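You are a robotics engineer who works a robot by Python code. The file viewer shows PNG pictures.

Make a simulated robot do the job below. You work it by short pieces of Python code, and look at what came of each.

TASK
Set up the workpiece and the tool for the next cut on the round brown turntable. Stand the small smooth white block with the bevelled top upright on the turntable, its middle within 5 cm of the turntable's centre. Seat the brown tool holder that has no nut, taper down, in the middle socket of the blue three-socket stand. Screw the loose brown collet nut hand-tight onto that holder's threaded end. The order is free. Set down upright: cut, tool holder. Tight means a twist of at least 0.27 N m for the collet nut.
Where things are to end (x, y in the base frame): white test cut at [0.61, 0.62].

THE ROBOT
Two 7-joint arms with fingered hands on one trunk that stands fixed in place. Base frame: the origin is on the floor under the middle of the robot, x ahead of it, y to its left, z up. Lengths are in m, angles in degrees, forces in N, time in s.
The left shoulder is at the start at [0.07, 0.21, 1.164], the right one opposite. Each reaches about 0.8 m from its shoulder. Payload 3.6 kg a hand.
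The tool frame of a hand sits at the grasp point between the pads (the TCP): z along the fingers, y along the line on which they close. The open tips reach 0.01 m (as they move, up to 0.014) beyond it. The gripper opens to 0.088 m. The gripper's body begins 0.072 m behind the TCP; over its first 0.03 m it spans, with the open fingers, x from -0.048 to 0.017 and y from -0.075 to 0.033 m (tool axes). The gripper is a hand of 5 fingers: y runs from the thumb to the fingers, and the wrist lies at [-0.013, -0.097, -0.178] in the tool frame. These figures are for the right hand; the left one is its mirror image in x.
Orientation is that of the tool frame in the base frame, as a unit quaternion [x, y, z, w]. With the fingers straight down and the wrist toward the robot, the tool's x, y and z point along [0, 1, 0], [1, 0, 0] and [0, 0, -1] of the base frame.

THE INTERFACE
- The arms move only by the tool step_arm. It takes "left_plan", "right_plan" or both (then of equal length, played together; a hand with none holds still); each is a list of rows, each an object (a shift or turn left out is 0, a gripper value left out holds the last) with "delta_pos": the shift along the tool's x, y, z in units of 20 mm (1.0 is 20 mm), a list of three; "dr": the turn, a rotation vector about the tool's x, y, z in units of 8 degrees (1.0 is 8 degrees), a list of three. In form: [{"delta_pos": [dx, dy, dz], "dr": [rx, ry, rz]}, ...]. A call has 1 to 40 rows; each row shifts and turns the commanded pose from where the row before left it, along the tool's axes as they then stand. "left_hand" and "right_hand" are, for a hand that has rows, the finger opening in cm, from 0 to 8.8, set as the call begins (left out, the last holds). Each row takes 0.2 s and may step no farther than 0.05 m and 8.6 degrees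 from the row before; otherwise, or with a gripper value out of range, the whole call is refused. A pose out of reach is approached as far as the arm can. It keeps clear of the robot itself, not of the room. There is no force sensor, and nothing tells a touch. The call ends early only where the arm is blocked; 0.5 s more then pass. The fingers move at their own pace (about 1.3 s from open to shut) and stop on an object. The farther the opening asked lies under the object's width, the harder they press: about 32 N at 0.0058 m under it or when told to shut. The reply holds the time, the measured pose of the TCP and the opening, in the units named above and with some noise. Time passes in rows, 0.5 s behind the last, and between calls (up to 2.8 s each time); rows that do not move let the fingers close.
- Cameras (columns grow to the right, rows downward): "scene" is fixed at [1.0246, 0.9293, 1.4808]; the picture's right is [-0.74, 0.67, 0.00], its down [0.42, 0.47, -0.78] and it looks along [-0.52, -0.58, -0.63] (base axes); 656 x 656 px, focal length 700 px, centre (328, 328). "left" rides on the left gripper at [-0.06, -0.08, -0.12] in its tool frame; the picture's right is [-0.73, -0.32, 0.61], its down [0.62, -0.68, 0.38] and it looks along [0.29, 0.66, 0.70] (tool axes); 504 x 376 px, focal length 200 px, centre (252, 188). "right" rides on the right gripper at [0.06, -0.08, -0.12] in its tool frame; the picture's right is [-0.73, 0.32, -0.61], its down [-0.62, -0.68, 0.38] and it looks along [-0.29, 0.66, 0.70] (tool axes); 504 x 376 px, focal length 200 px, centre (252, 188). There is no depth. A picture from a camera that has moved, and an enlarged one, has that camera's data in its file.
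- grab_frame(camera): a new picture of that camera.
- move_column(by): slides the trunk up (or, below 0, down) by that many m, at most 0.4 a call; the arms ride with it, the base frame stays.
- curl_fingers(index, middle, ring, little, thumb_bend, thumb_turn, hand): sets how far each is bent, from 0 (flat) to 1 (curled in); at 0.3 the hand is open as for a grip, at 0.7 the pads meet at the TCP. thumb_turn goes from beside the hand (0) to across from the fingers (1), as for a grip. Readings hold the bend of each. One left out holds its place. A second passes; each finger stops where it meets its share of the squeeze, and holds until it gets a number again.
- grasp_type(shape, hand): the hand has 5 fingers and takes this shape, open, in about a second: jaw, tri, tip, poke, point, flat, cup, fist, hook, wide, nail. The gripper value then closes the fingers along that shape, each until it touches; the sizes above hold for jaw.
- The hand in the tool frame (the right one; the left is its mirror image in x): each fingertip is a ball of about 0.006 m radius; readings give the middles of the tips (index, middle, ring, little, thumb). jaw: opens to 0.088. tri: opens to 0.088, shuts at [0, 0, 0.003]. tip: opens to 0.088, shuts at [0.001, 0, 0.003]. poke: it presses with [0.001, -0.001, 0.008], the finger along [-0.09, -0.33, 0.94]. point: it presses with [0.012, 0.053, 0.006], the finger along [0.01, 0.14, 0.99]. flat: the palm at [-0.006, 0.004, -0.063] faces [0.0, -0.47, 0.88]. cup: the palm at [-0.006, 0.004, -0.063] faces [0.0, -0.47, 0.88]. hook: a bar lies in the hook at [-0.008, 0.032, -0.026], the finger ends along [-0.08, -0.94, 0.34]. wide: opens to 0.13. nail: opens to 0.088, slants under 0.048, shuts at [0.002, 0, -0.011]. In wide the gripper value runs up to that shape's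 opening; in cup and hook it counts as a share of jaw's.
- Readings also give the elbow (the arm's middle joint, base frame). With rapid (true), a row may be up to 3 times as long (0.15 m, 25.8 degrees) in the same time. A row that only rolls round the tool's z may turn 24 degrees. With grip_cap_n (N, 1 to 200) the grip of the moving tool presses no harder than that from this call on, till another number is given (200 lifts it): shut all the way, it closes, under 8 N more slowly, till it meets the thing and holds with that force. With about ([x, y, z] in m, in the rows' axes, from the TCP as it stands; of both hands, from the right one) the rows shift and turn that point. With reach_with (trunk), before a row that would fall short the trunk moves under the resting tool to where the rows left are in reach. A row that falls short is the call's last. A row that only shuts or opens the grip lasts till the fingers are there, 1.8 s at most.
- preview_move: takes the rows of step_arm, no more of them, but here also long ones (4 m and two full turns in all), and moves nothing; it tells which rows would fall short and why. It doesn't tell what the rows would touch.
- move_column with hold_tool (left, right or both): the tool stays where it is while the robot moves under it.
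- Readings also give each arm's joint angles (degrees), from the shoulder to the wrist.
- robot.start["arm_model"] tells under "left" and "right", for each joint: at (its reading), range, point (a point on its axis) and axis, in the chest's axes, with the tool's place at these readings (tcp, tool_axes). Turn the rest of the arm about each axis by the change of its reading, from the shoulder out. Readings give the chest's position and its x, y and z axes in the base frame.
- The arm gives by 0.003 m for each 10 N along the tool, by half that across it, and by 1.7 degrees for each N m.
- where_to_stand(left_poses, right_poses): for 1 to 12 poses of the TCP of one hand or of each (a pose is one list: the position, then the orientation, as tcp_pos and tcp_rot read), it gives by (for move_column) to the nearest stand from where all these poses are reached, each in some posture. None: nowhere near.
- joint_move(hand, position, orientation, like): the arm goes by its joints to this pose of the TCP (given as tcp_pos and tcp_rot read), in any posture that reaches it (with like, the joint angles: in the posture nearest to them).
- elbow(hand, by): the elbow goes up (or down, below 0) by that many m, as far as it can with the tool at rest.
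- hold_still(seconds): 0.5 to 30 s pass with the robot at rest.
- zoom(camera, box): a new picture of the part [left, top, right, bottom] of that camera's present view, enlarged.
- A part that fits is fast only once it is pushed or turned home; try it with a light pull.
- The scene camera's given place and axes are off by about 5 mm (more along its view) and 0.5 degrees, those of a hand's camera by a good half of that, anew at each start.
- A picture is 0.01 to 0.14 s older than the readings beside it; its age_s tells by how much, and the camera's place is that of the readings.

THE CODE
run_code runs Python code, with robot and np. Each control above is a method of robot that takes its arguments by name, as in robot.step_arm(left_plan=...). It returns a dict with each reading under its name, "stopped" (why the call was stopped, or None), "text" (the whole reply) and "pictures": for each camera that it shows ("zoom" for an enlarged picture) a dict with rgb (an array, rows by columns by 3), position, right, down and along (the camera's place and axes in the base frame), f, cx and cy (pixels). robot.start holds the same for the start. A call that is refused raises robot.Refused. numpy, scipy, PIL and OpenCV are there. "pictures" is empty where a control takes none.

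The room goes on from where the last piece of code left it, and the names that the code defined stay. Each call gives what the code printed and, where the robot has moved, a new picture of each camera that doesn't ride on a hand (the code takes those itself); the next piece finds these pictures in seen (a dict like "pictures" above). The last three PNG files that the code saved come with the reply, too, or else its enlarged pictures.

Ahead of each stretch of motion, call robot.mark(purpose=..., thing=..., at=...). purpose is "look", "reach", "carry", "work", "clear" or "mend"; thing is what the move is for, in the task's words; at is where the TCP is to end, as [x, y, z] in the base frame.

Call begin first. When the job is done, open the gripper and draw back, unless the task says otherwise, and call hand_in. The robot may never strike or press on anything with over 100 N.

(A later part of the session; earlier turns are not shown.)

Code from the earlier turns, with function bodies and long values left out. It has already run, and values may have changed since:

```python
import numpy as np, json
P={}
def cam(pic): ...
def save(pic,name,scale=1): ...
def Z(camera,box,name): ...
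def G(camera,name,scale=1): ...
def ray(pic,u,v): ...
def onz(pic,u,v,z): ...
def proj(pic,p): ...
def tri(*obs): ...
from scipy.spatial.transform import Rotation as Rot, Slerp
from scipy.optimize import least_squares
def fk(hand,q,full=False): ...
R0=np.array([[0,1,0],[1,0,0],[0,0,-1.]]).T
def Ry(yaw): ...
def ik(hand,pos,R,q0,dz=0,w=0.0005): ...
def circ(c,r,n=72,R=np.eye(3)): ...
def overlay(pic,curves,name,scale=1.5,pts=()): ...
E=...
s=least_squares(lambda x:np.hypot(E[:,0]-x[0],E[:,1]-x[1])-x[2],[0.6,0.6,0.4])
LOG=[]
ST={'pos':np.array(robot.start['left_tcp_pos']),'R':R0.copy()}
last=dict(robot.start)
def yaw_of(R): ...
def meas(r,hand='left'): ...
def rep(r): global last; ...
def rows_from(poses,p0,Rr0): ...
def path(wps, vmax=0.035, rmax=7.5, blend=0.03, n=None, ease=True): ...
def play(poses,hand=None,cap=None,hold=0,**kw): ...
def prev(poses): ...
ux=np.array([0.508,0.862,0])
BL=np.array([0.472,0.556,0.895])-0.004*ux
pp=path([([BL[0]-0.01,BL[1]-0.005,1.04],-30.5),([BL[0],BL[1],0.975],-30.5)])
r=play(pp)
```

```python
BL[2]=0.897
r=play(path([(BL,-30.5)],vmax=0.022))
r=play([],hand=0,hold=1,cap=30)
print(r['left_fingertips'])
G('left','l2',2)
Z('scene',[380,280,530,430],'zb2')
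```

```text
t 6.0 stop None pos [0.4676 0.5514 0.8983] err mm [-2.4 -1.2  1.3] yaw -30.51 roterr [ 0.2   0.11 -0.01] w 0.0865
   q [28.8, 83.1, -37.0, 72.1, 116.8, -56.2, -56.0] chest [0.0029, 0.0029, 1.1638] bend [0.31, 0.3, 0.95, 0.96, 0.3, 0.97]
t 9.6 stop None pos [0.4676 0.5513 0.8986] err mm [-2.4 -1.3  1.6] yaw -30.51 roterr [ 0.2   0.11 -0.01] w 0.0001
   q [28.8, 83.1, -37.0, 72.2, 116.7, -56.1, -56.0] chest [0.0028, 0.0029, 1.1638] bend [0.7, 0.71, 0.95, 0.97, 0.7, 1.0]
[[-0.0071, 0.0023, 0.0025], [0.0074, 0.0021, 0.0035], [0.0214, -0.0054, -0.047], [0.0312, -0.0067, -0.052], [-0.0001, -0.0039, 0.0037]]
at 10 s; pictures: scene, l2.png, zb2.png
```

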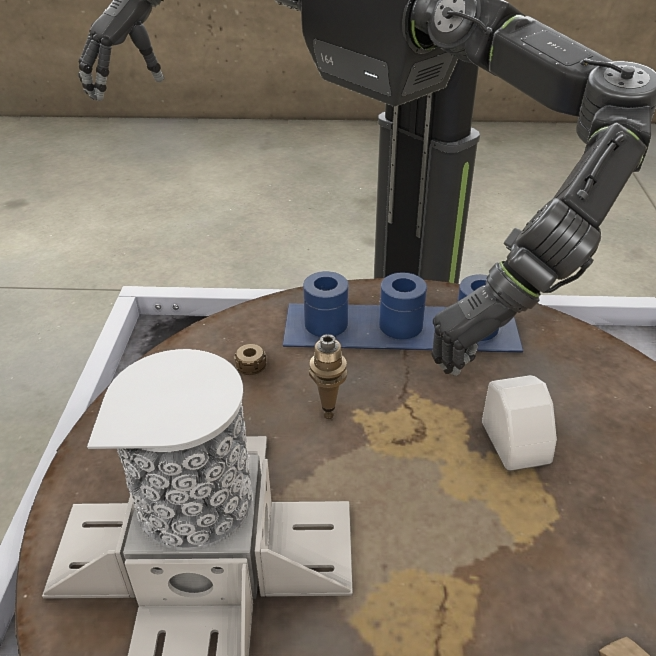

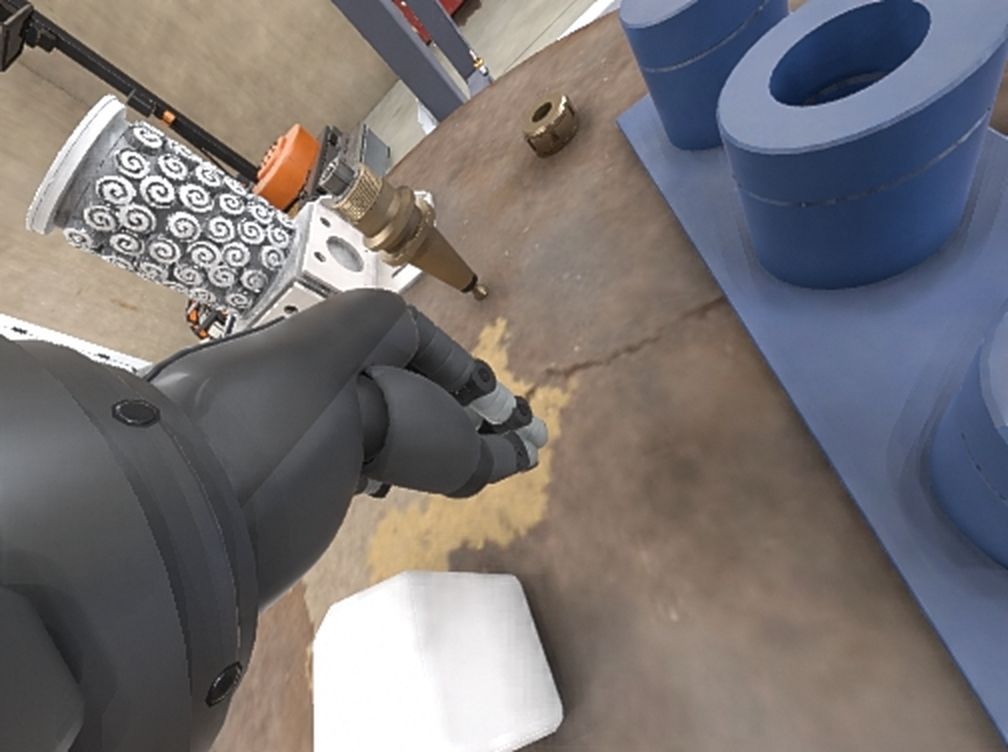

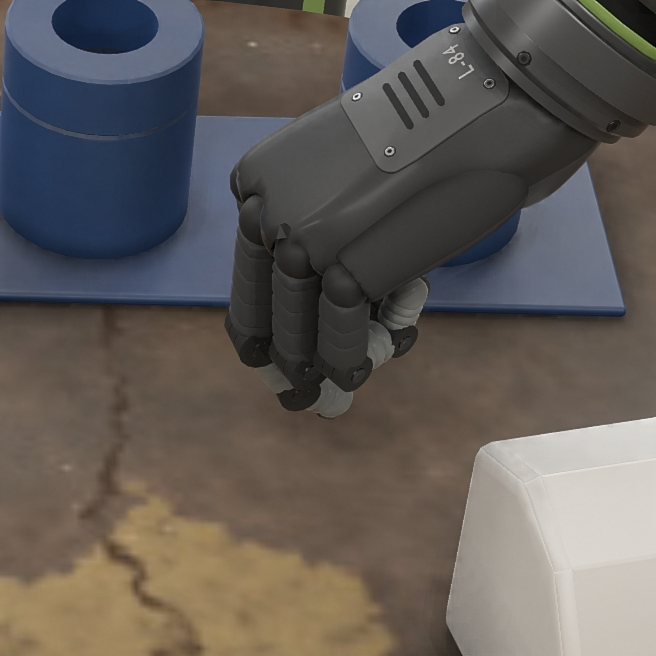

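```python
p,R=meas(last)
tips=[p+R@np.array(t) for t in last['left_fingertips']]
overlay(P['zb2'],[],'o1',1.2,pts=tips)
Z('scene',[465,367,575,477],'zb3')
Z('left',[130,250,298,376],'lzb3')
print(LOG[-2]['text'])
```

```text
t: 6.0
left_tcp_pos: [0.4676, 0.5514, 0.8983]
left_tcp_rot: [0.868, 0.496, 0.0, -0.002]
left_grip_width: 0.0865
left_shape: tri
left_bend: [0.31, 0.3, 0.95, 0.96, 0.3, 0.97]
left_fingertips: [[-0.0074, 0.0487, 0.0017], [0.0064, 0.0498, 0.0033], [0.0212, -0.0057, -0.0462], [0.0312, -0.0067, -0.052], [0.0007, -0.0503, 0.0008]]
left_joint angles: [28.8, 83.1, -37.0, 72.1, 116.8, -56.2, -56.0]
left_elbow: [0.1173, 0.5137, 1.1276]
right_tcp_pos: [0.5679, 0.0037, 1.1339]
right_tcp_rot: [0.707, 0.707, -0.001, 0.0]
right_grip_width: 0.0876
right_shape: jaw
right_bend: [0.3, 0.3, 0.3, 0.3, 0.3, 0.97]
right_fingertips: [[0.0049, 0.0491, 0.0015], [-0.0093, 0.0505, 0.0033], [-0.024, 0.0502, 0.0014], [-0.0363, 0.0483, -0.0162], [-0.0003, -0.0494, 0.0008]]
right_joint angles: [115.9, 17.4, -97.2, 88.3, -100.5, 79.3, -107.4]
right_elbow: [0.3437, -0.2769, 1.2931]
left joints allow a turn about the tool's z of: [20.0, -100.0]
trunk travel left (down, up): [-0.7, 0.24]
chest position: [0.0029, 0.0029, 1.1638]
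chest axes: [[1.0, 0.0, -0.0027], [0.0, 1.0, -0.0018], [0.0027, 0.0018, 1.0]]
at 10 s; pictures: o1.png, zb3.png, lzb3.png
```

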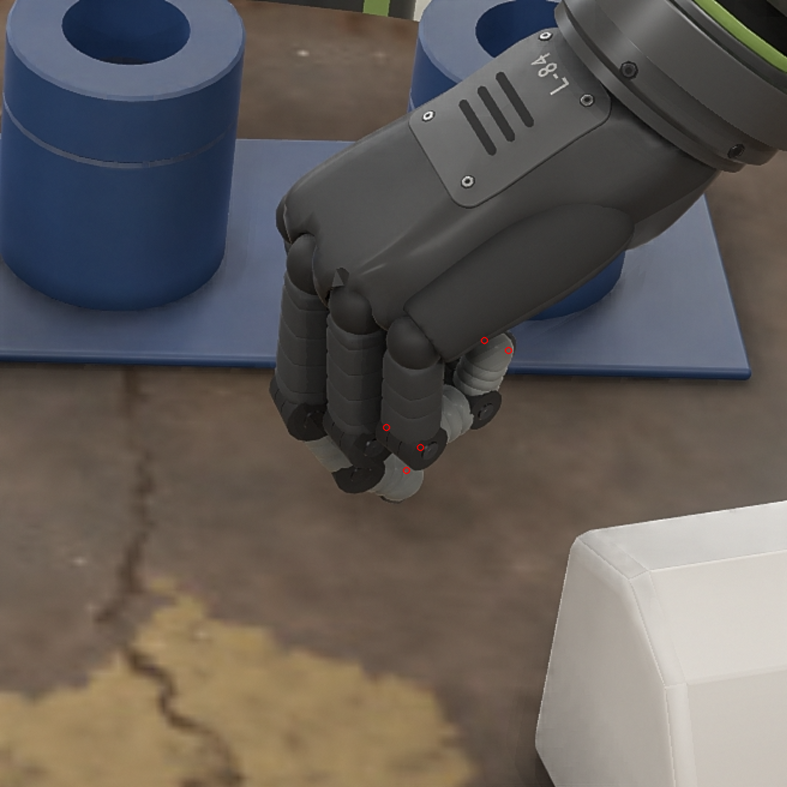

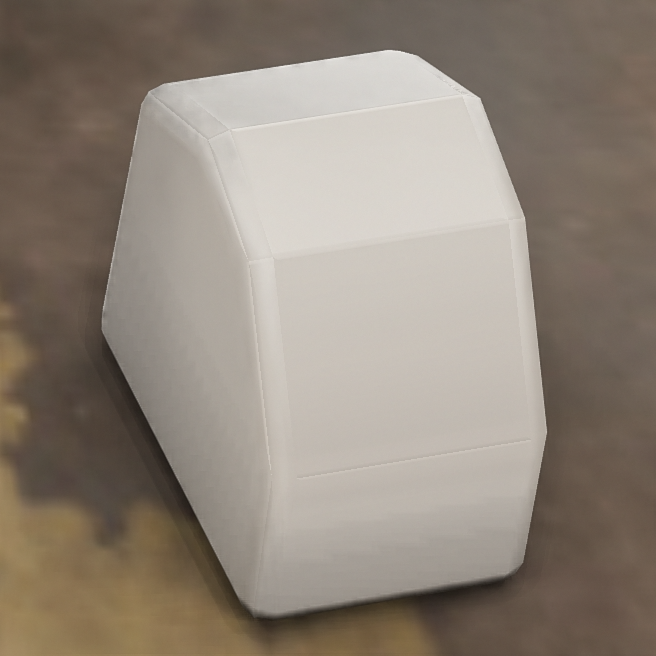

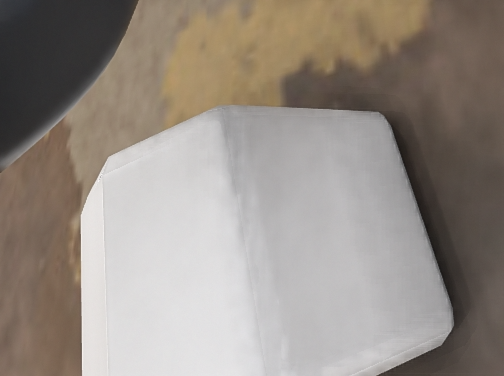

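```python
for nm,uv in [('bot front L',(255,615)),('bot front R',(521,574)),('bot back L',(103,330))]: print(nm,onz(P['zb3'],*uv,0.841))
for nm,uv in [('bot back L',(386,115)),('bot back R',(452,332))]: print(nm,onz(P['lzb3'],*uv,0.841))
print('topfrontL',onz(P['zb3'],232,129,0.9257),'topfrontR',onz(P['zb3'],465,96,0.9257))
print('tri topfrontL',tri((P['zb3'],232,129),(P['lzb3'],103,176)))
print('tri topbackL',tri((P['zb3'],153,89),(P['lzb3'],219,107)))
old=[(0.4879,0.5345,0.9259),(0.447,0.5583,0.9255),(0.4582,0.5789,0.9153),(0.4756,0.5092,0.9129),(0.4313,0.5353,0.9125),(0.4779,0.5087,0.8436),(0.4309,0.5378,0.841),(0.5135,0.5748,0.841),(0.4661,0.6039,0.841)]
overlay(P['l1'],[],'o1',2,pts=old+[ (meas(LOG[1])[0]+meas(LOG[1])[1]@np.array(t)) for t in LOG[1]['left_fingertips']])
overlay(P['l2'],[],'o2',2,pts=old+tips)
```

```text
bot front L [0.5136 0.6741 0.841 ]
bot front R [0.4662 0.7029 0.841 ]
bot back L [0.4752 0.6064 0.841 ]
bot back L [0.4762 0.6078 0.841 ]
bot back R [0.4294 0.6381 0.841 ]
topfrontL [0.4876 0.6326 0.9257] topfrontR [0.4466 0.657  0.9257]
tri topfrontL (array([0.4862, 0.6323, 0.9246]), [np.float64(0.00045964796718761487), np.float64(0.00045964796718770946)])
tri topbackL (array([0.4758, 0.6074, 0.9112]), [np.float64(0.00018940366767818318), np.float64(0.00018940366767837913)])
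at 10 s; pictures: o1.png, o2.png
```

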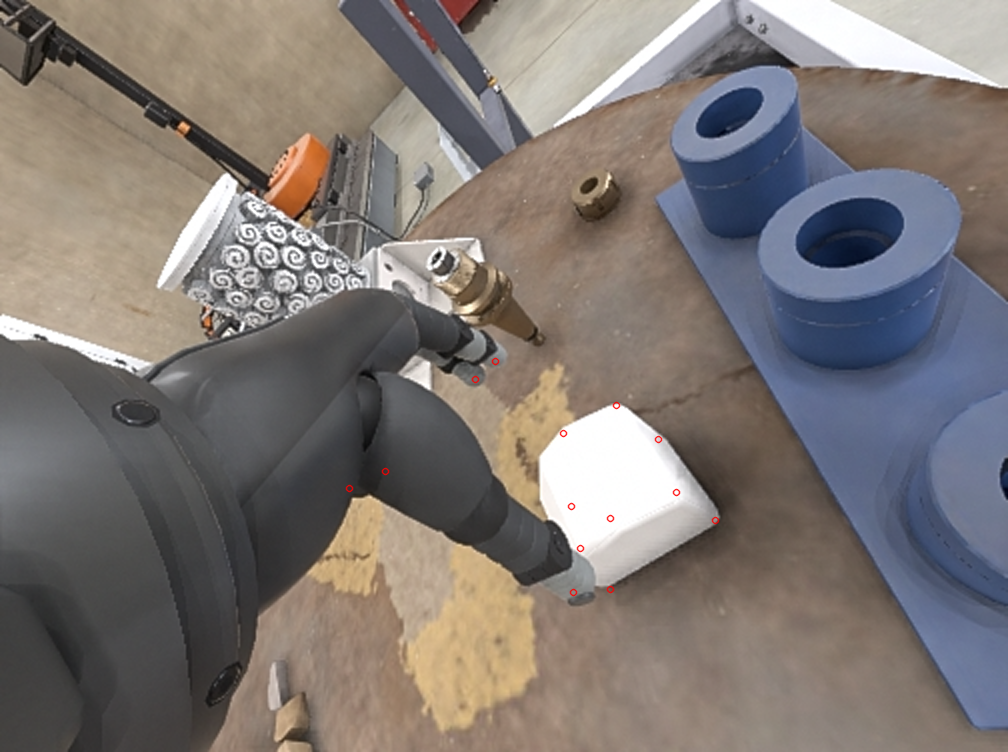

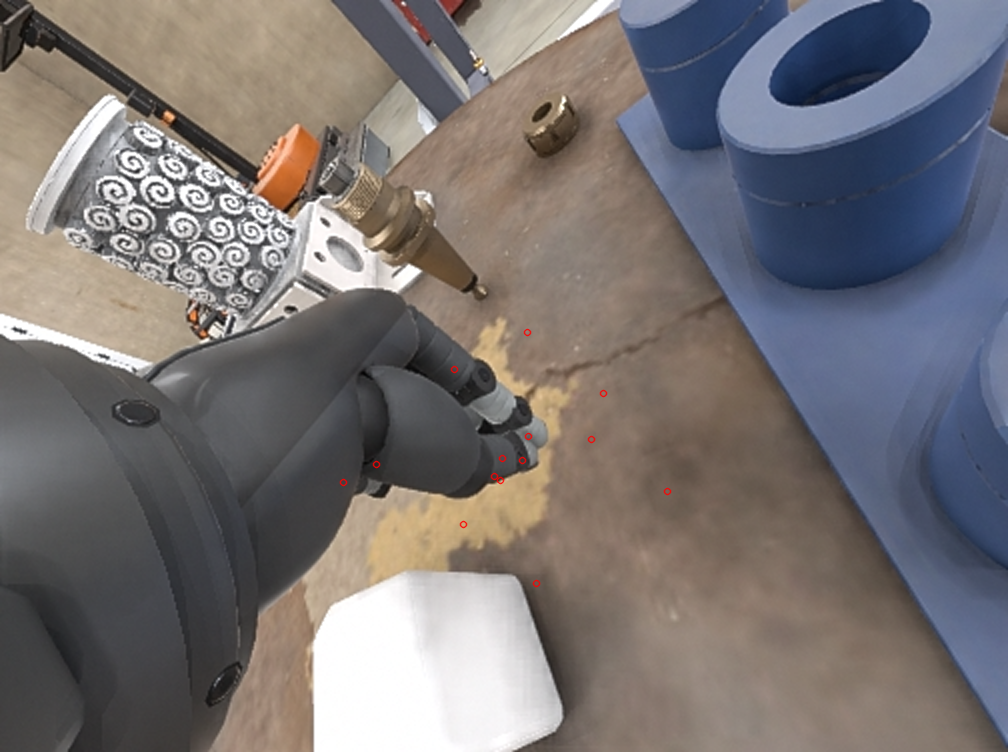

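```python
def sync():
    ST['pos']=meas(last)[0].copy()
sync()
BL=np.array([0.4712,0.6552,0.897])-0.004*ux
robot.mark(purpose='mend',thing='white block',at=[float(x) for x in BL])
p0=ST['pos']
pp=path([([p0[0],p0[1],0.972],-30.5),([BL[0],BL[1],0.972],-30.5),(BL,-30.5)],vmax=0.024,blend=0.03)
prev(pp)
r=play(pp,hand=8.8)
G('left','l3',2)
Z('scene',[440,320,590,470],'zb4')
```

```text
every row is in reach
left fingertips at the last pose, as now bent (base frame): [[0.468, 0.645, 0.894], [0.475, 0.659, 0.895], [0.476, 0.673, 0.946], [0.481, 0.681, 0.951], [0.469, 0.652, 0.896]]
t 13.1 stop None pos [0.4695 0.6526 0.898 ] err mm [0.3 0.8 1. ] yaw -30.57 roterr [ 0.1   0.06 -0.07] w 0.0827
   q [67.7, 63.1, -58.6, 15.5, 113.7, -78.7, -86.1] chest [0.0031, 0.0031, 1.1639] bend [0.3, 0.3, 0.95, 0.96, 0.34, 0.97]
at 13 s; pictures: scene, l3.png, zb4.png
```

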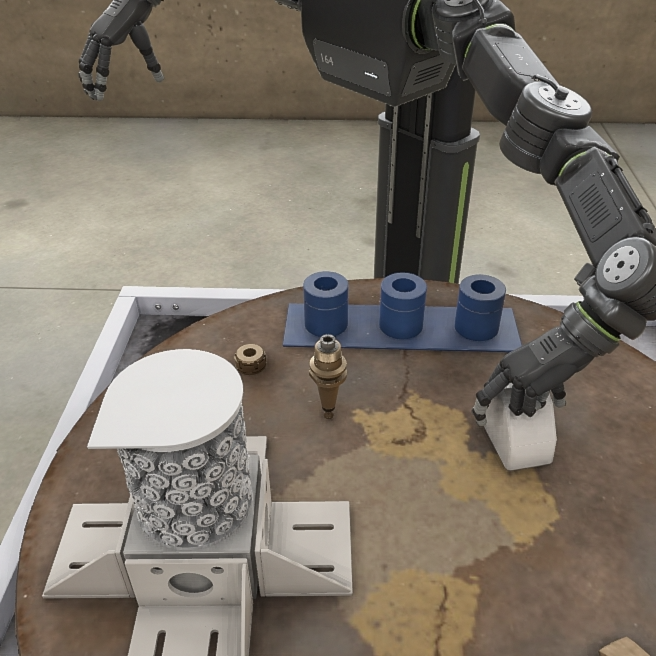

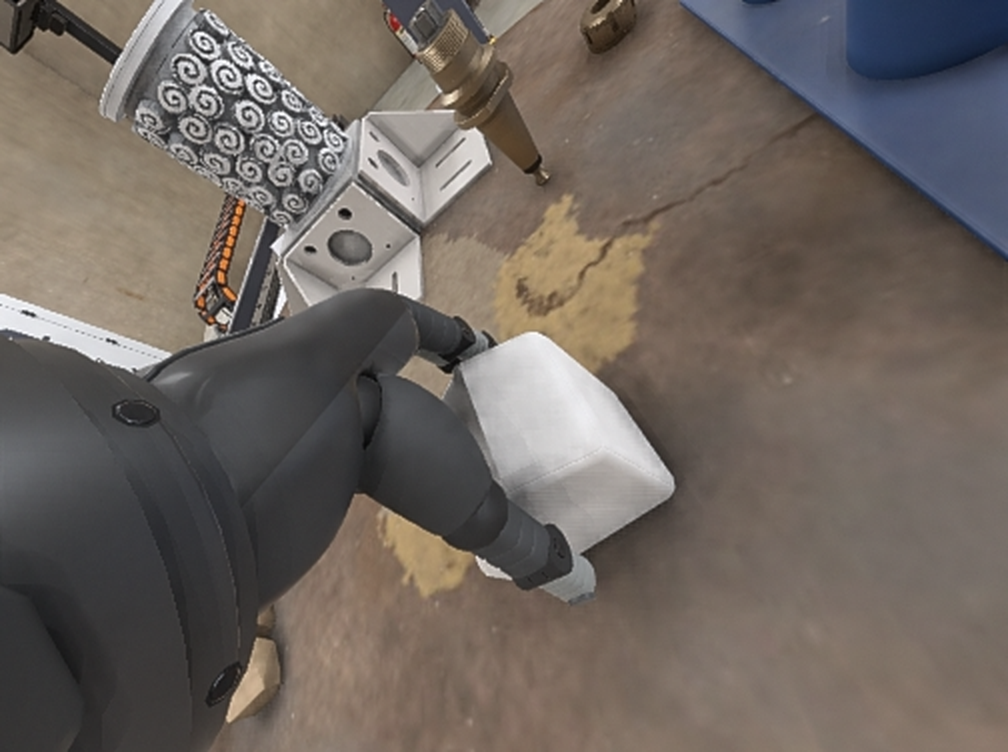

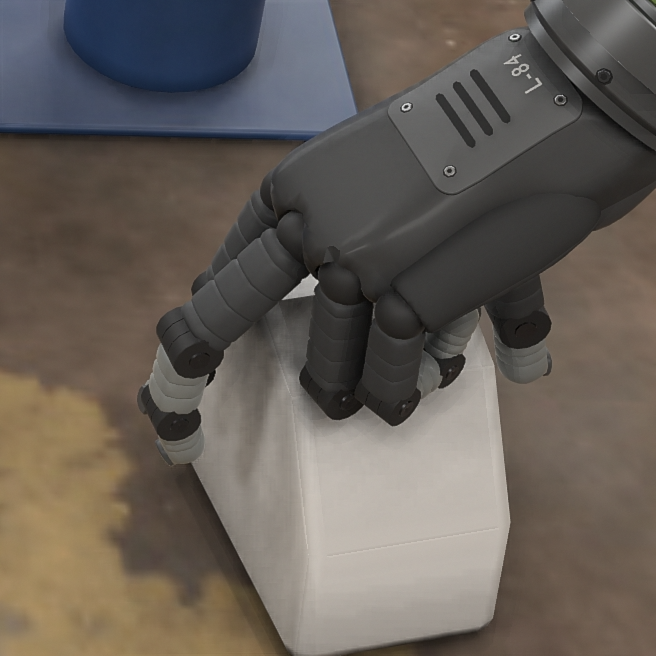

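```python
q0=last['left_joint angles']
for dz in (0,0.05,-0.05):
  for yaw in (-10,0,10,20,30,40,50):
    tp=np.array([0.61,0.62,0.898])-0.004*Ry(yaw)[:,0]
    q,e,er=ik('left',tp,Ry(yaw),q0,dz)
    print(dz,yaw,np.round(q),round(e,4),round(er,1))
for yaw in (15,25,35):
    tp=np.array([0.61,0.62,0.898])-0.004*Ry(yaw)[:,0]
    p0=ST['pos']
    pp=path([([p0[0],p0[1],0.93],-30.5),([0.53,0.615,0.93],0),([tp[0],tp[1],0.93],yaw),(tp,yaw)],vmax=0.025,rmax=6,blend=0.025)
    prev(pp)
```

```text
0 -10 [ 73.  47. -46.  11.  88. -58. -59.] 0.0158 4.2
0 0 [ 73.  47. -45.  11.  83. -55. -48.] 0.0088 2.2
0 10 [ 74.  46. -53.  11.  83. -51. -35.] 0.0025 0.6
0 20 [ 74.  52. -72.  25.  88. -47. -11.] 0.0 0.0
0 30 [  80.   41. -109.    4.  121.  -45.  -11.] 0.0053 1.3
0 40 [  81.   39. -120.    4.  122.  -45.    6.] 0.0068 1.6
0 50 [  81.   37. -127.    4.  119.  -47.   22.] 0.0062 1.5
0.05 -10 [ 67.  46. -44.  11.  91. -52. -62.] 0.0215 5.4
0.05 0 [ 67.  45. -42.  11.  84. -49. -50.] 0.0144 3.5
0.05 10 [ 67.  45. -44.  11.  80. -46. -37.] 0.0082 1.9
0.05 20 [ 68.  44. -50.  11.  76. -43. -22.] 0.0032 0.7
0.05 30 [ 71.  46. -76.  16.  87. -40.  -1.] 0.0 0.0
0.05 40 [ 70.  47. -76.  22.  73. -42.  21.] 0.0 0.0
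0.05 50 [ 74.  37. -94.   4.  88. -41.  24.] 0.0006 0.1
-0.05 -10 [ 80.  48. -48.  11.  84. -63. -56.] 0.0127 3.5
-0.05 0 [ 80.  47. -50.  11.  82. -60. -45.] 0.0057 1.5
-0.05 10 [ 81.  50. -71.  17.  94. -55. -29.] 0.0 0.0
-0.05 20 [ 78.  55. -70.  32.  81. -53.  -6.] 0.0 0.0
-0.05 30 [ 76.  56. -68.  37.  70. -54.  12.] 0.0 0.0
-0.05 40 [  87.   39. -126.    4.  125.  -51.    5.] 0.0095 2.4
-0.05 50 [  88.   37. -135.    4.  124.  -52.   20.] 0.009 2.3
every row is in reach
left fingertips at the last pose, as now bent (base frame): [[0.662, 0.621, 0.896], [0.659, 0.636, 0.895], [0.601, 0.635, 0.944], [0.599, 0.644, 0.95], [0.564, 0.603, 0.897]]
every row is in reach
left fingertips at the last pose, as now bent (base frame): [[0.661, 0.63, 0.897], [0.655, 0.644, 0.896], [0.598, 0.633, 0.945], [0.595, 0.641, 0.951], [0.567, 0.595, 0.898]]
every row is in reach
left fingertips at the last pose, as now bent (base frame): [[0.658, 0.638, 0.896], [0.65, 0.651, 0.895], [0.596, 0.63, 0.944], [0.591, 0.638, 0.95], [0.572, 0.588, 0.897]]
at 13 s; pictures: scene
```

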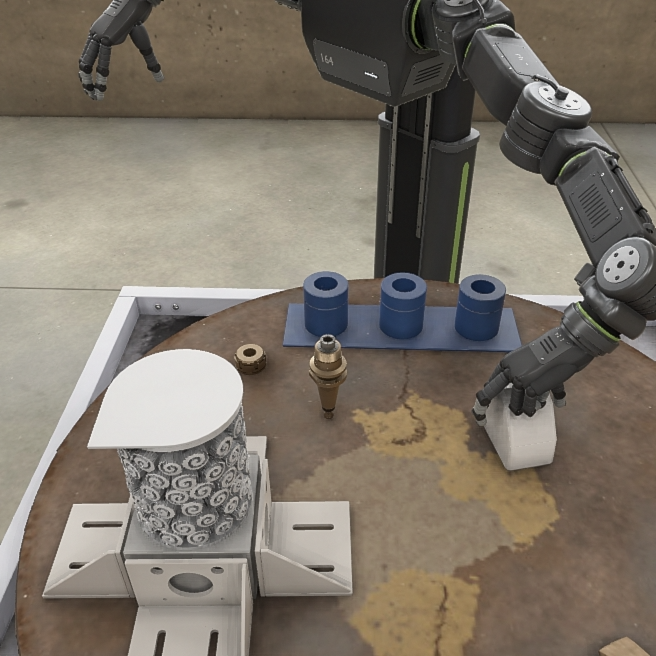

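```python
robot.mark(purpose='reach',thing='white block',at=[float(x) for x in BL])
r=play([],hand=0,hold=1,cap=25)
print(r['left_fingertips'])
if 0.044<r['left_grip_width']<0.062:
    yaw=25
    tp=np.array([0.61,0.62,0.8975])-0.004*Ry(yaw)[:,0]
    robot.mark(purpose='carry',thing='white block',at=[float(x) for x in tp])
    p0=ST['pos']
    pp=path([([p0[0],p0[1],0.93],-30.5),([0.53,0.618,0.93],0),([tp[0],tp[1],0.93],yaw),([tp[0],tp[1],0.905],yaw)],vmax=0.022,rmax=6,blend=0.025)
    r=play(pp)
    print(r['left_fingertips'])
G('left','l4',2)
Z('scene',[340,420,520,600],'zb5')
```

```text
t 15.5 stop None pos [0.4694 0.6527 0.8981] err mm [0.2 0.9 1.1] yaw -30.57 roterr [ 0.1   0.06 -0.07] w 0.0487
   q [67.8, 63.1, -58.6, 15.5, 113.6, -78.7, -86.1] chest [0.003, 0.0033, 1.1639] bend [0.44, 0.45, 0.99, 1.0, 0.52, 0.99]
[[-0.0068, 0.034, 0.0046], [0.0068, 0.0341, 0.0023], [0.0202, -0.0059, -0.052], [0.0303, -0.0052, -0.0569], [-0.0003, -0.0325, 0.0033]]
t 19.8 stop None pos [0.6122 0.6165 0.9049] err mm [ 0.5  0.1 -0.1] yaw 24.91 roterr [ 0.04 -0.16 -0.09] w 0.0469
   q [72.0, 56.3, -69.3, 35.9, 77.1, -48.0, 4.3] chest [0.0047, 0.0034, 1.1649] bend [0.44, 0.45, 1.0, 1.0, 0.55, 0.99]
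[[-0.0075, 0.0347, 0.0035], [0.0068, 0.0341, 0.0023], [0.0202, -0.0036, -0.055], [0.0313, -0.0052, -0.0589], [-0.0006, -0.0327, 0.003]]
at 20 s; pictures: scene, l4.png, zb5.png
```

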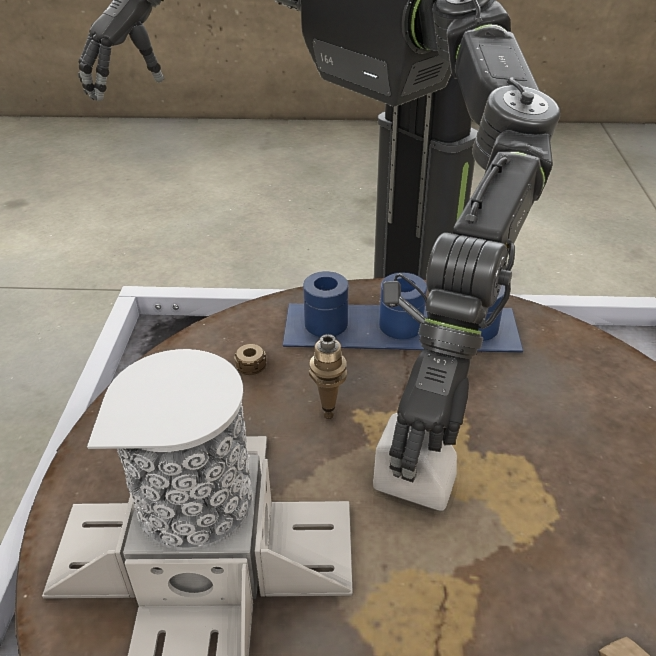

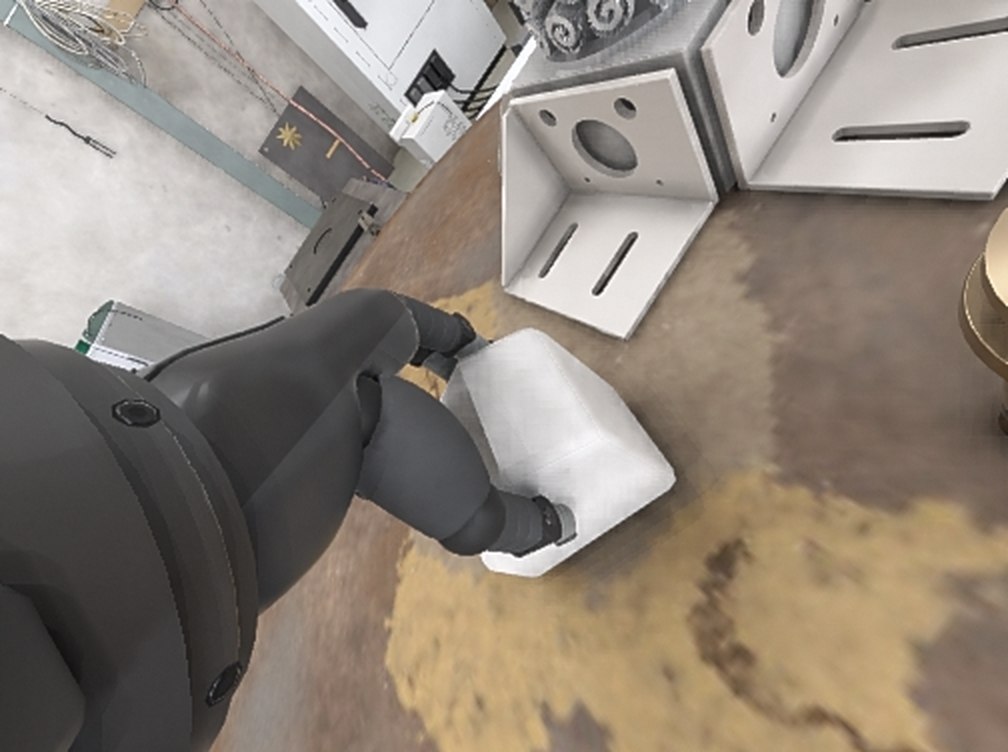

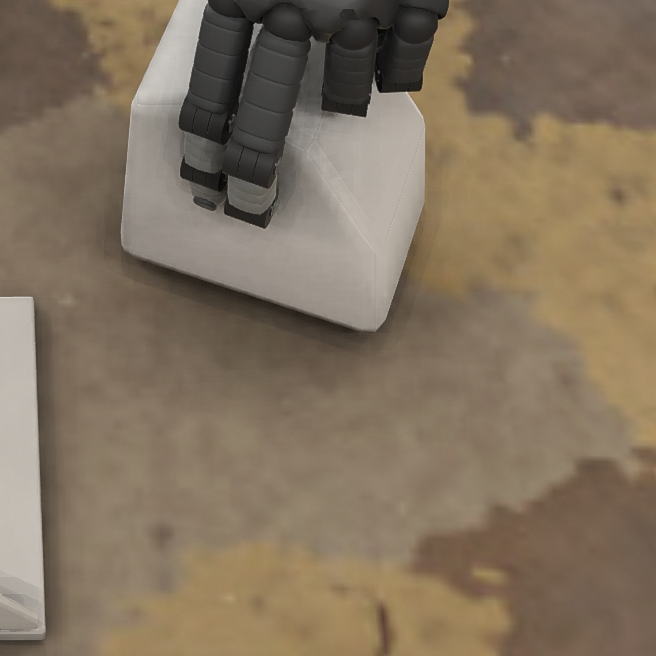

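```python
r=play(path([([tp[0],tp[1],0.8972],25)],n=4))
robot.mark(purpose='clear',thing='white block',at=[float(tp[0]),float(tp[1]),0.96])
r=play([],hand=8.2,hold=1)
HO=np.array([0.6125,0.470,0.942])
robot.mark(purpose='reach',thing='tool holder',at=[float(x) for x in HO])
pp=path([([tp[0],tp[1],1.0],25),([HO[0],HO[1],1.0],0)],vmax=0.03,rmax=6,blend=0.05)
prev(pp)
r=play(pp)
G('left','l5',2)
Z('scene',[250,250,480,480],'zh5')
```

```text
t 20.9 stop None pos [0.6118 0.6163 0.8976] err mm [ 0.1 -0.1  0.4] yaw 24.91 roterr [ 0.04 -0.16 -0.09] w 0.047
   q [71.1, 55.9, -68.9, 35.2, 77.5, -47.2, 3.9] chest [0.0047, 0.0032, 1.1649] bend [0.44, 0.45, 1.0, 1.0, 0.55, 0.99]
t 22.7 stop None pos [0.6111 0.6159 0.8963] err mm [-0.6 -0.5 -0.9] yaw 24.91 roterr [ 0.04 -0.16 -0.09] w 0.0798
   q [71.0, 55.8, -68.9, 35.0, 77.5, -47.1, 3.8] chest [0.0045, 0.0008, 1.1645] bend [0.31, 0.33, 0.95, 0.96, 0.35, 0.97]
every row is in reach
left fingertips at the last pose, as now bent (base frame): [[0.662, 0.463, 0.997], [0.661, 0.477, 0.997], [0.608, 0.491, 1.047], [0.607, 0.5, 1.052], [0.567, 0.47, 0.998]]
t 26.1 stop None pos [0.6147 0.4673 0.9992] err mm [ 2.2 -2.7 -0.8] yaw -0.0 roterr [-0.08  0.24  0.  ] w 0.0797
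   q [78.1, 65.0, -69.0, 71.8, 78.2, -61.2, 6.1] chest [0.0042, 0.0006, 1.165] bend [0.34, 0.33, 0.95, 0.96, 0.35, 0.98]
at 26 s; pictures: scene, l5.png, zh5.png
```

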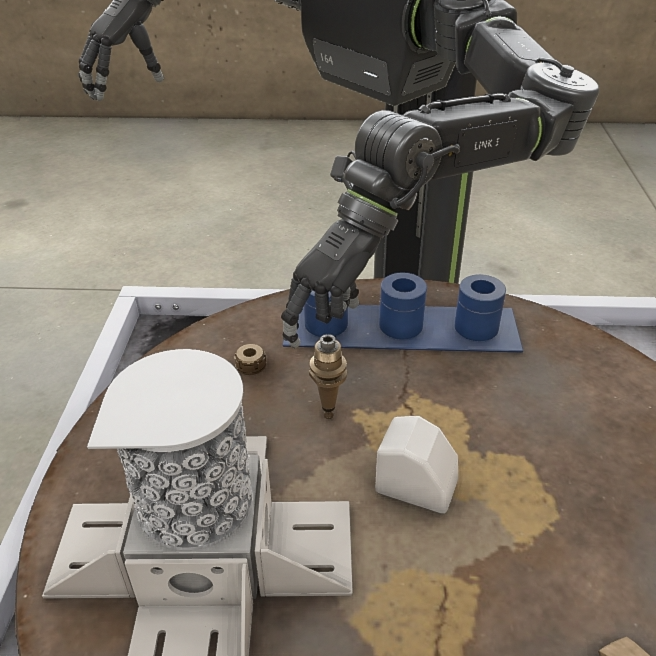

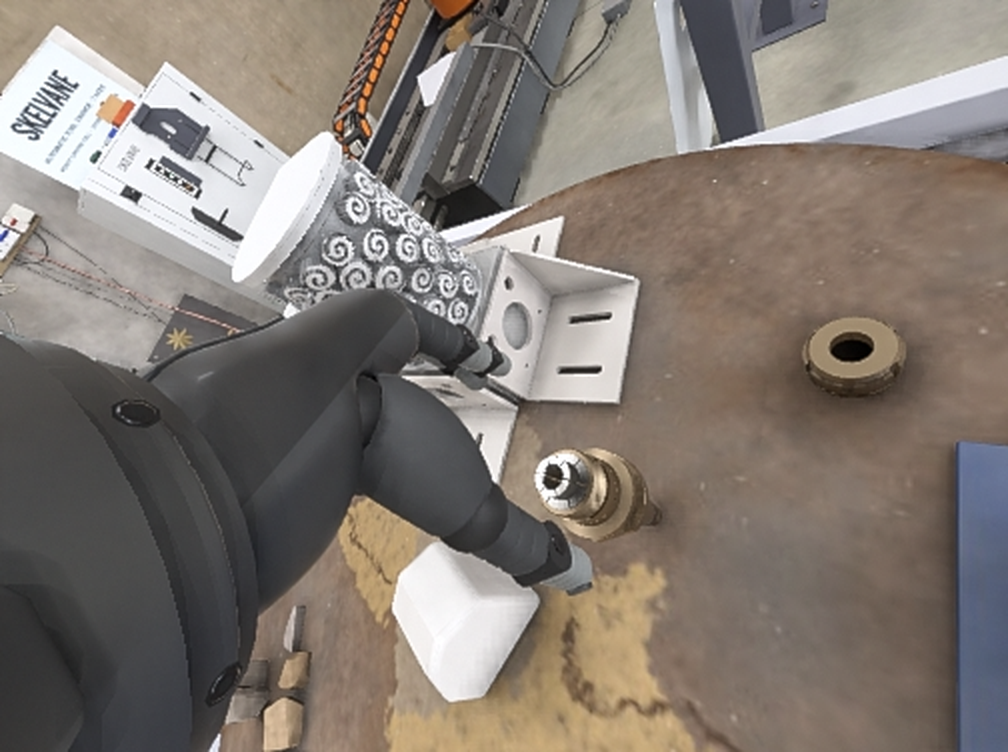

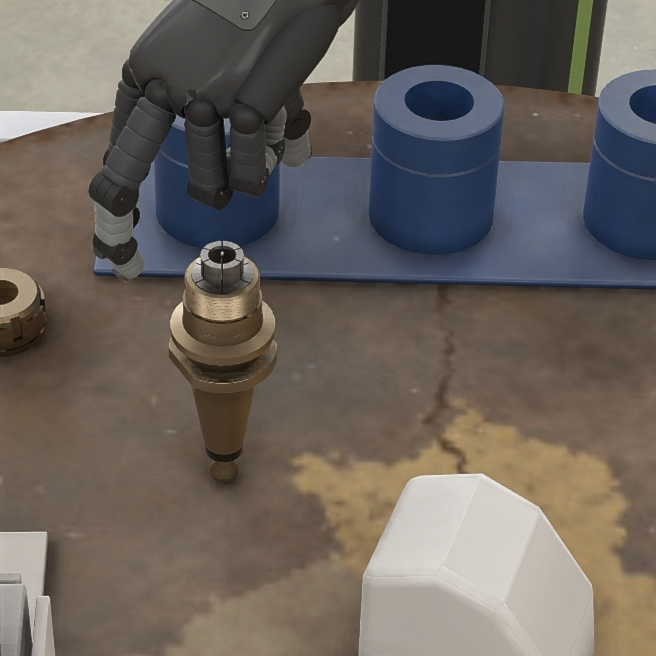

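```python
Z('left',[255,208,339,271],'b_h')
Z('left',[385,147,469,210],'b_n')
Z('left',[250,110,376,204],'b_f')
print(proj(P['b_h'],[0.6129,0.4703,0.969]),proj(P['b_n'],[0.6254,0.3247,0.8635]))
```

```text
[126.832  179.4808] [251.5574 158.6518]
at 26 s; pictures: b_h.png, b_n.png, b_f.png
```

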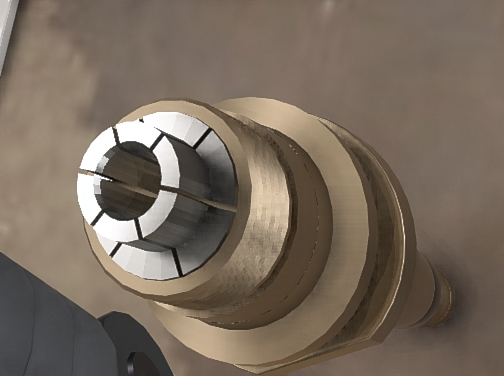

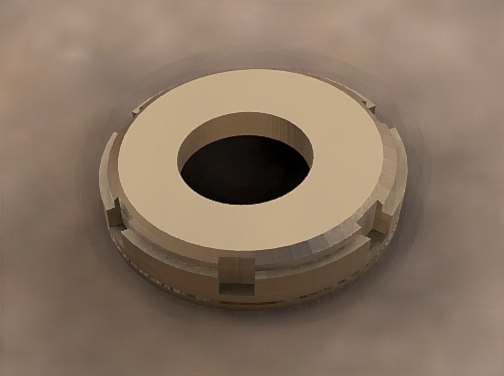

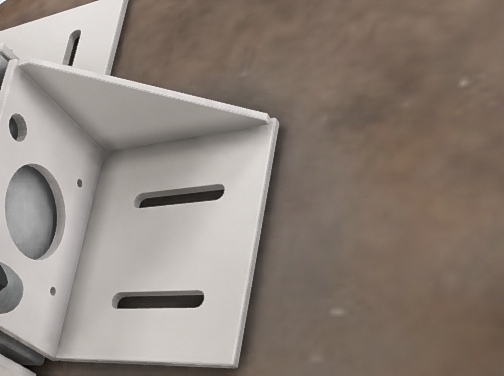

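```python
def corr(pic,x,scene,extra=None):
    M=np.array([pic['right'],pic['down'],pic['along']]).T
    U,S,Vt=np.linalg.svd(M);M=U@Vt
    e=x if extra is None else x+extra
    pos=pic['position']+M@e[:3]; M2=M@Rot.from_rotvec(e[3:]).as_matrix()
    d=dict(pic);d['position']=pos;d['right'],d['down'],d['along']=M2.T;return d
def bbc(pic,c,r):
    if r==0: return proj(pic,np.array(c))
    uv=proj(pic,circ(c,r,73)); return (uv.min(0)+uv.max(0))/2
RAD={'HT':0.005,'NT':0.009,'S2':0.016,'S3':0.016,'S1':0.016}
X0={'HT':[0.6129,0.4703,0.969],'NT':[0.6254,0.3247,0.8635],'S2':[0.4133,0.4075,0.9167],'S3':[0.3363,0.4847,0.9186],'S1':[0.4912,0.3307,0.9163]}
OBS=[('zh','s','HT',315.5,114),('lzh',0,'HT',158,96),('a_h',1,'HT',109.5,114),('b_h',5,'HT',129,180.5),
('zn','s','NT',326,283),('lzn',0,'NT',249,153),('a_n',1,'NT',231,159.5),('b_n',5,'NT',245.5,158),('l2',2,'NT',271,55),
('zs2','s','S2',334,181),('lzs2',0,'S2',225.5,160),('a_s2',1,'S2',219,186),
('z2','s','S3',412,134),('lzs3',0,'S3',200.5,194),
('z1','s','S1',386,122),('lzn',0,'S1',407.5,264),('l1',1,'S1',364.5,56.3)]
def BA(OBS,X0):
    names=list(X0);views=sorted({o[1] for o in OBS if o[1]!='s'})
    def un(x):
        return x[:6],x[6:12],{v:x[12+6*i:18+6*i] for i,v in enumerate(views)},{n:x[12+6*len(views)+3*i:][:3] for i,n in enumerate(names)}
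    def f(x,pr=False):
        h,s,V,X=un(x);res=[h[:3]/0.002,h[3:]/np.radians(0.25),s[:3]/0.005,s[3:]/np.radians(0.4)]
        for v in views: res+=[V[v][:3]/0.0003,V[v][3:]/np.radians(0.08)]
        for pn,v,n,u,w in OBS:
            pic=corr(P[pn],s,True) if v=='s' else corr(P[pn],h,False,V[v])
            e=bbc(pic,X[n],RAD.get(n,0))-[u,w]
            if pr: print(pn,n,np.round(e,1))
            res.append(e/0.8)
        if all(k in X for k in('S1','S2','S3')): res.append(np.array([X['S1'][2]-X['S2'][2],X['S3'][2]-X['S2'][2]])/0.0003)
        return np.concatenate(res)
    x0=np.r_[np.zeros(12+6*len(views)),np.concatenate([X0[n] for n in names])]
    s=least_squares(f,x0,x_scale=0.001);f(s.x,True)
    C=np.linalg.inv(s.jac.T@s.jac);sd=np.sqrt(np.diag(C))
    h,sc,V,X=un(s.x);_,_,_,SX=un(sd)
    print('hand',h[:3]*1000,np.degrees(h[3:]),'sd',sd[:3]*1000,np.degrees(sd[3:6]));print('scene',sc[:3]*1000,np.degrees(sc[3:]))
    for n in names: print(n,X[n],np.round(SX[n]*1000,1))
    return h,sc,X
HC,SC,XX=BA(OBS,X0)
```

```text
zh HT [0.1 0.2]
lzh HT [ 0.5 -0.1]
a_h HT [-0.1 -0.2]
b_h HT [-0.1  0.1]
zn NT [-0.2 -0. ]
lzn NT [-0.6  0.3]
a_n NT [0.2 0.1]
b_n NT [ 0.2 -0.1]
l2 NT [-0.4  0.2]
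zs2 S2 [ 0.1 -0.4]
lzs2 S2 [ 0.1 -0.2]
a_s2 S2 [-0.1  0.1]
z2 S3 [-0.1  0.4]
lzs3 S3 [0.1 0.1]
z1 S1 [-0.   0.1]
lzn S1 [-0.1 -0.1]
l1 S1 [0.6 0.3]
hand [ 1.3857  1.9336 -1.9525] [-0.3338  0.0979  0.0477] sd [1.4264 1.2718 1.5526] [0.113  0.1336 0.1509]
scene [ 2.9588  3.6078 -6.3279] [ 0.2372 -0.0372  0.3934]
HT [0.6094 0.4707 0.9664] [1. 1. 2.]
NT [0.6221 0.3247 0.8614] [1.2 1.2 2.1]
S2 [0.4095 0.4088 0.9156] [1.2 1.2 2. ]
S3 [0.3313 0.4863 0.9158] [1.2 1.3 2.1]
S1 [0.4873 0.3312 0.9156] [1.2 1.2 2.1]
at 26 s; pictures: none, as the robot has not moved
```

```python
def C(name):
    pic=P[name]
    return corr(pic,SC,True) if pic['position'][2]>1.45 else corr(pic,HC,False)
def tipsw(r):
    p,R=meas(r);return [p+R@np.array(t) for t in r['left_fingertips']]
def ballcurve(pic,c,r):
    d=np.array(c)-pic['position'];d/=np.linalg.norm(d)
    a=np.cross(d,[0,0,1.]);a/=np.linalg.norm(a);b=np.cross(d,a)
    return circ(c,r,36,np.array([a,b,d]).T)
Z('scene',[265,255,375,365],'zt5')
Z('left',[215,160,320,310],'lt5')
T=tipsw(last);print(last['left_fingertips'])
overlay(C('zt5'),[ballcurve(C('zt5'),t,0.006) for t in T],'o1',1.4)
overlay(C('lt5'),[ballcurve(C('lt5'),t,0.006) for t in T],'o2',2)
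overlay(P['lt5'],[ballcurve(P['lt5'],t,0.006) for t in T],'o3',2)
```

```text
[[-0.0079, 0.0437, 0.0035], [0.0071, 0.047, 0.0032], [0.0203, -0.0063, -0.0458], [0.0295, -0.0072, -0.0519], [0.0002, -0.0472, 0.0015]]
at 26 s; pictures: o1.png, o2.png, o3.png
```

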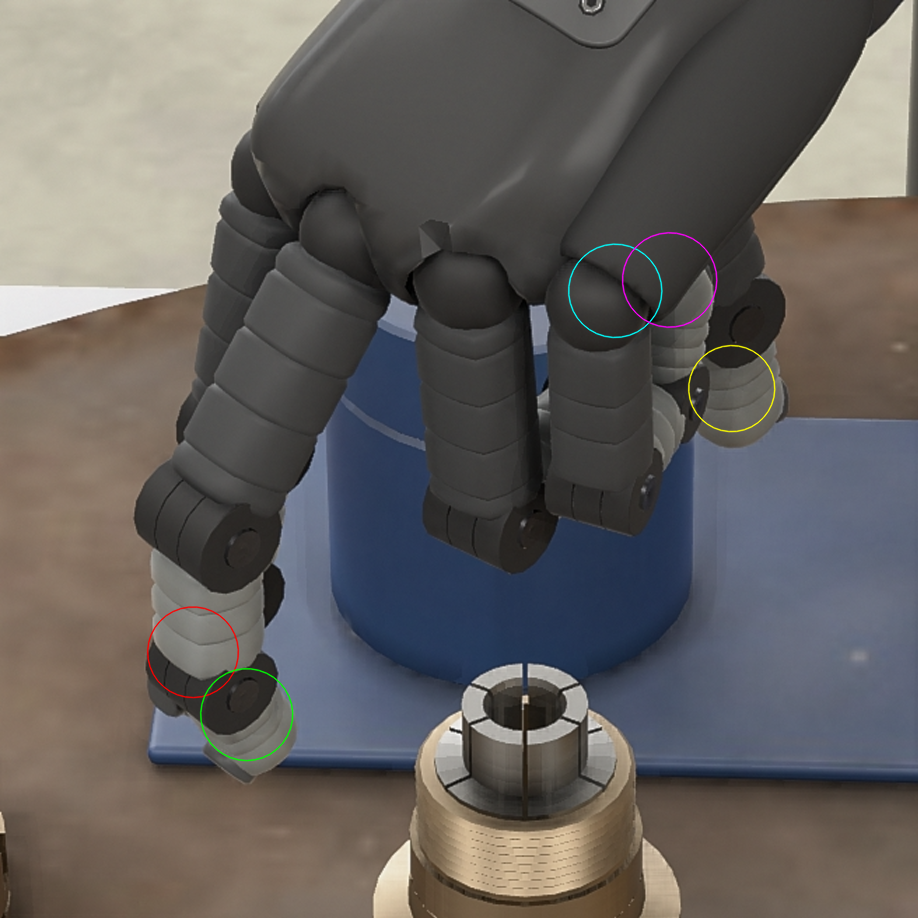

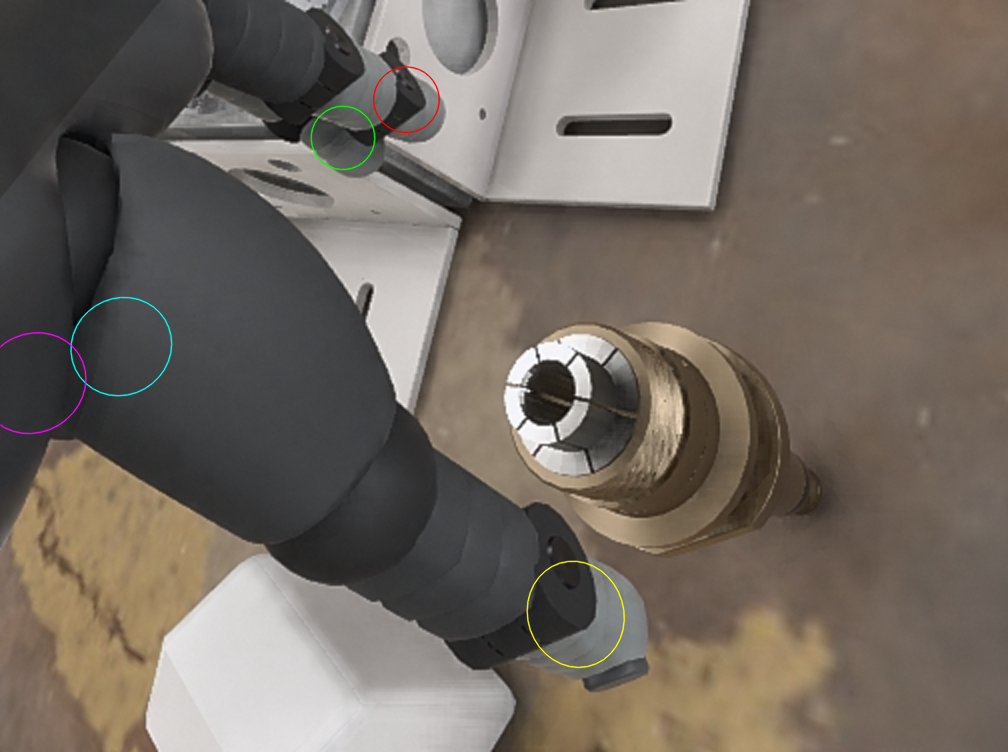

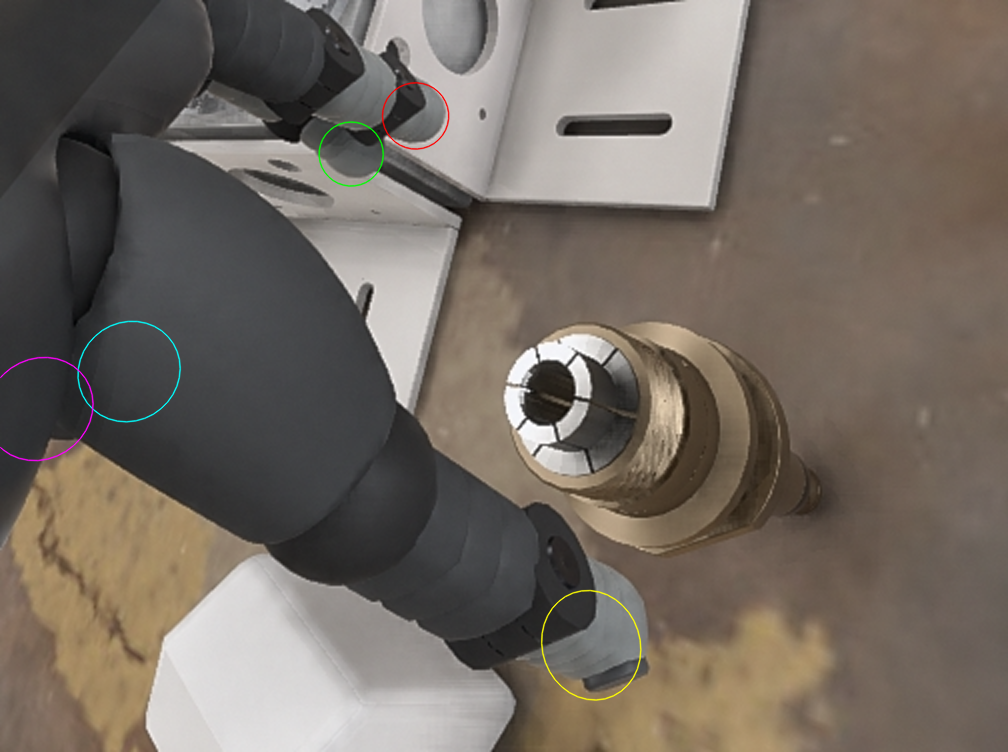

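```python
p,R=meas(last)
def onplane(pic,u,v,p0,n):
    o,d=ray(pic,u,v);return o+d*((p0-o)@n)/(d@n)
for nm,uv,x in [('ring PIP',(530/1.4,533/1.4),0.026),('little PIP',(648/1.4,490/1.4),0.037),('little DIP',(699/1.4,391/1.4),0.037)]:
    print(nm,R.T@(onplane(C('zt5'),*uv,p+R[:,0]*x,R[:,0])-p))
sync()
HO=np.array([0.6102,0.4705,0.945])
r=play(path([([HO[0],HO[1],0.985],0),(HO,0)],vmax=0.015,blend=0.01),hand=6.0)
print(r['left_fingertips'])
Z('left',[190,150,358,276],'c_h')
Z('scene',[270,300,400,430],'zh6')
```

```text
ring PIP [ 0.026   0.0139 -0.0201]
little PIP [ 0.037   0.0033 -0.0278]
little DIP [ 0.037  -0.0055 -0.0392]
t 27.8 stop None pos [0.6085 0.4727 0.9478] err mm [-1.7  2.2  2.8] yaw 0.0 roterr [0.   0.16 0.  ] w 0.0585
   q [73.6, 66.0, -72.8, 71.8, 79.4, -53.1, 6.0] chest [0.0042, 0.0007, 1.1641] bend [0.43, 0.43, 0.95, 0.96, 0.44, 0.99]
[[-0.0078, 0.0354, 0.0031], [0.0063, 0.0362, 0.0024], [0.0215, -0.0062, -0.0469], [0.0311, -0.0064, -0.0518], [-0.0001, -0.0373, 0.0022]]
at 28 s; pictures: scene, c_h.png, zh6.png
```

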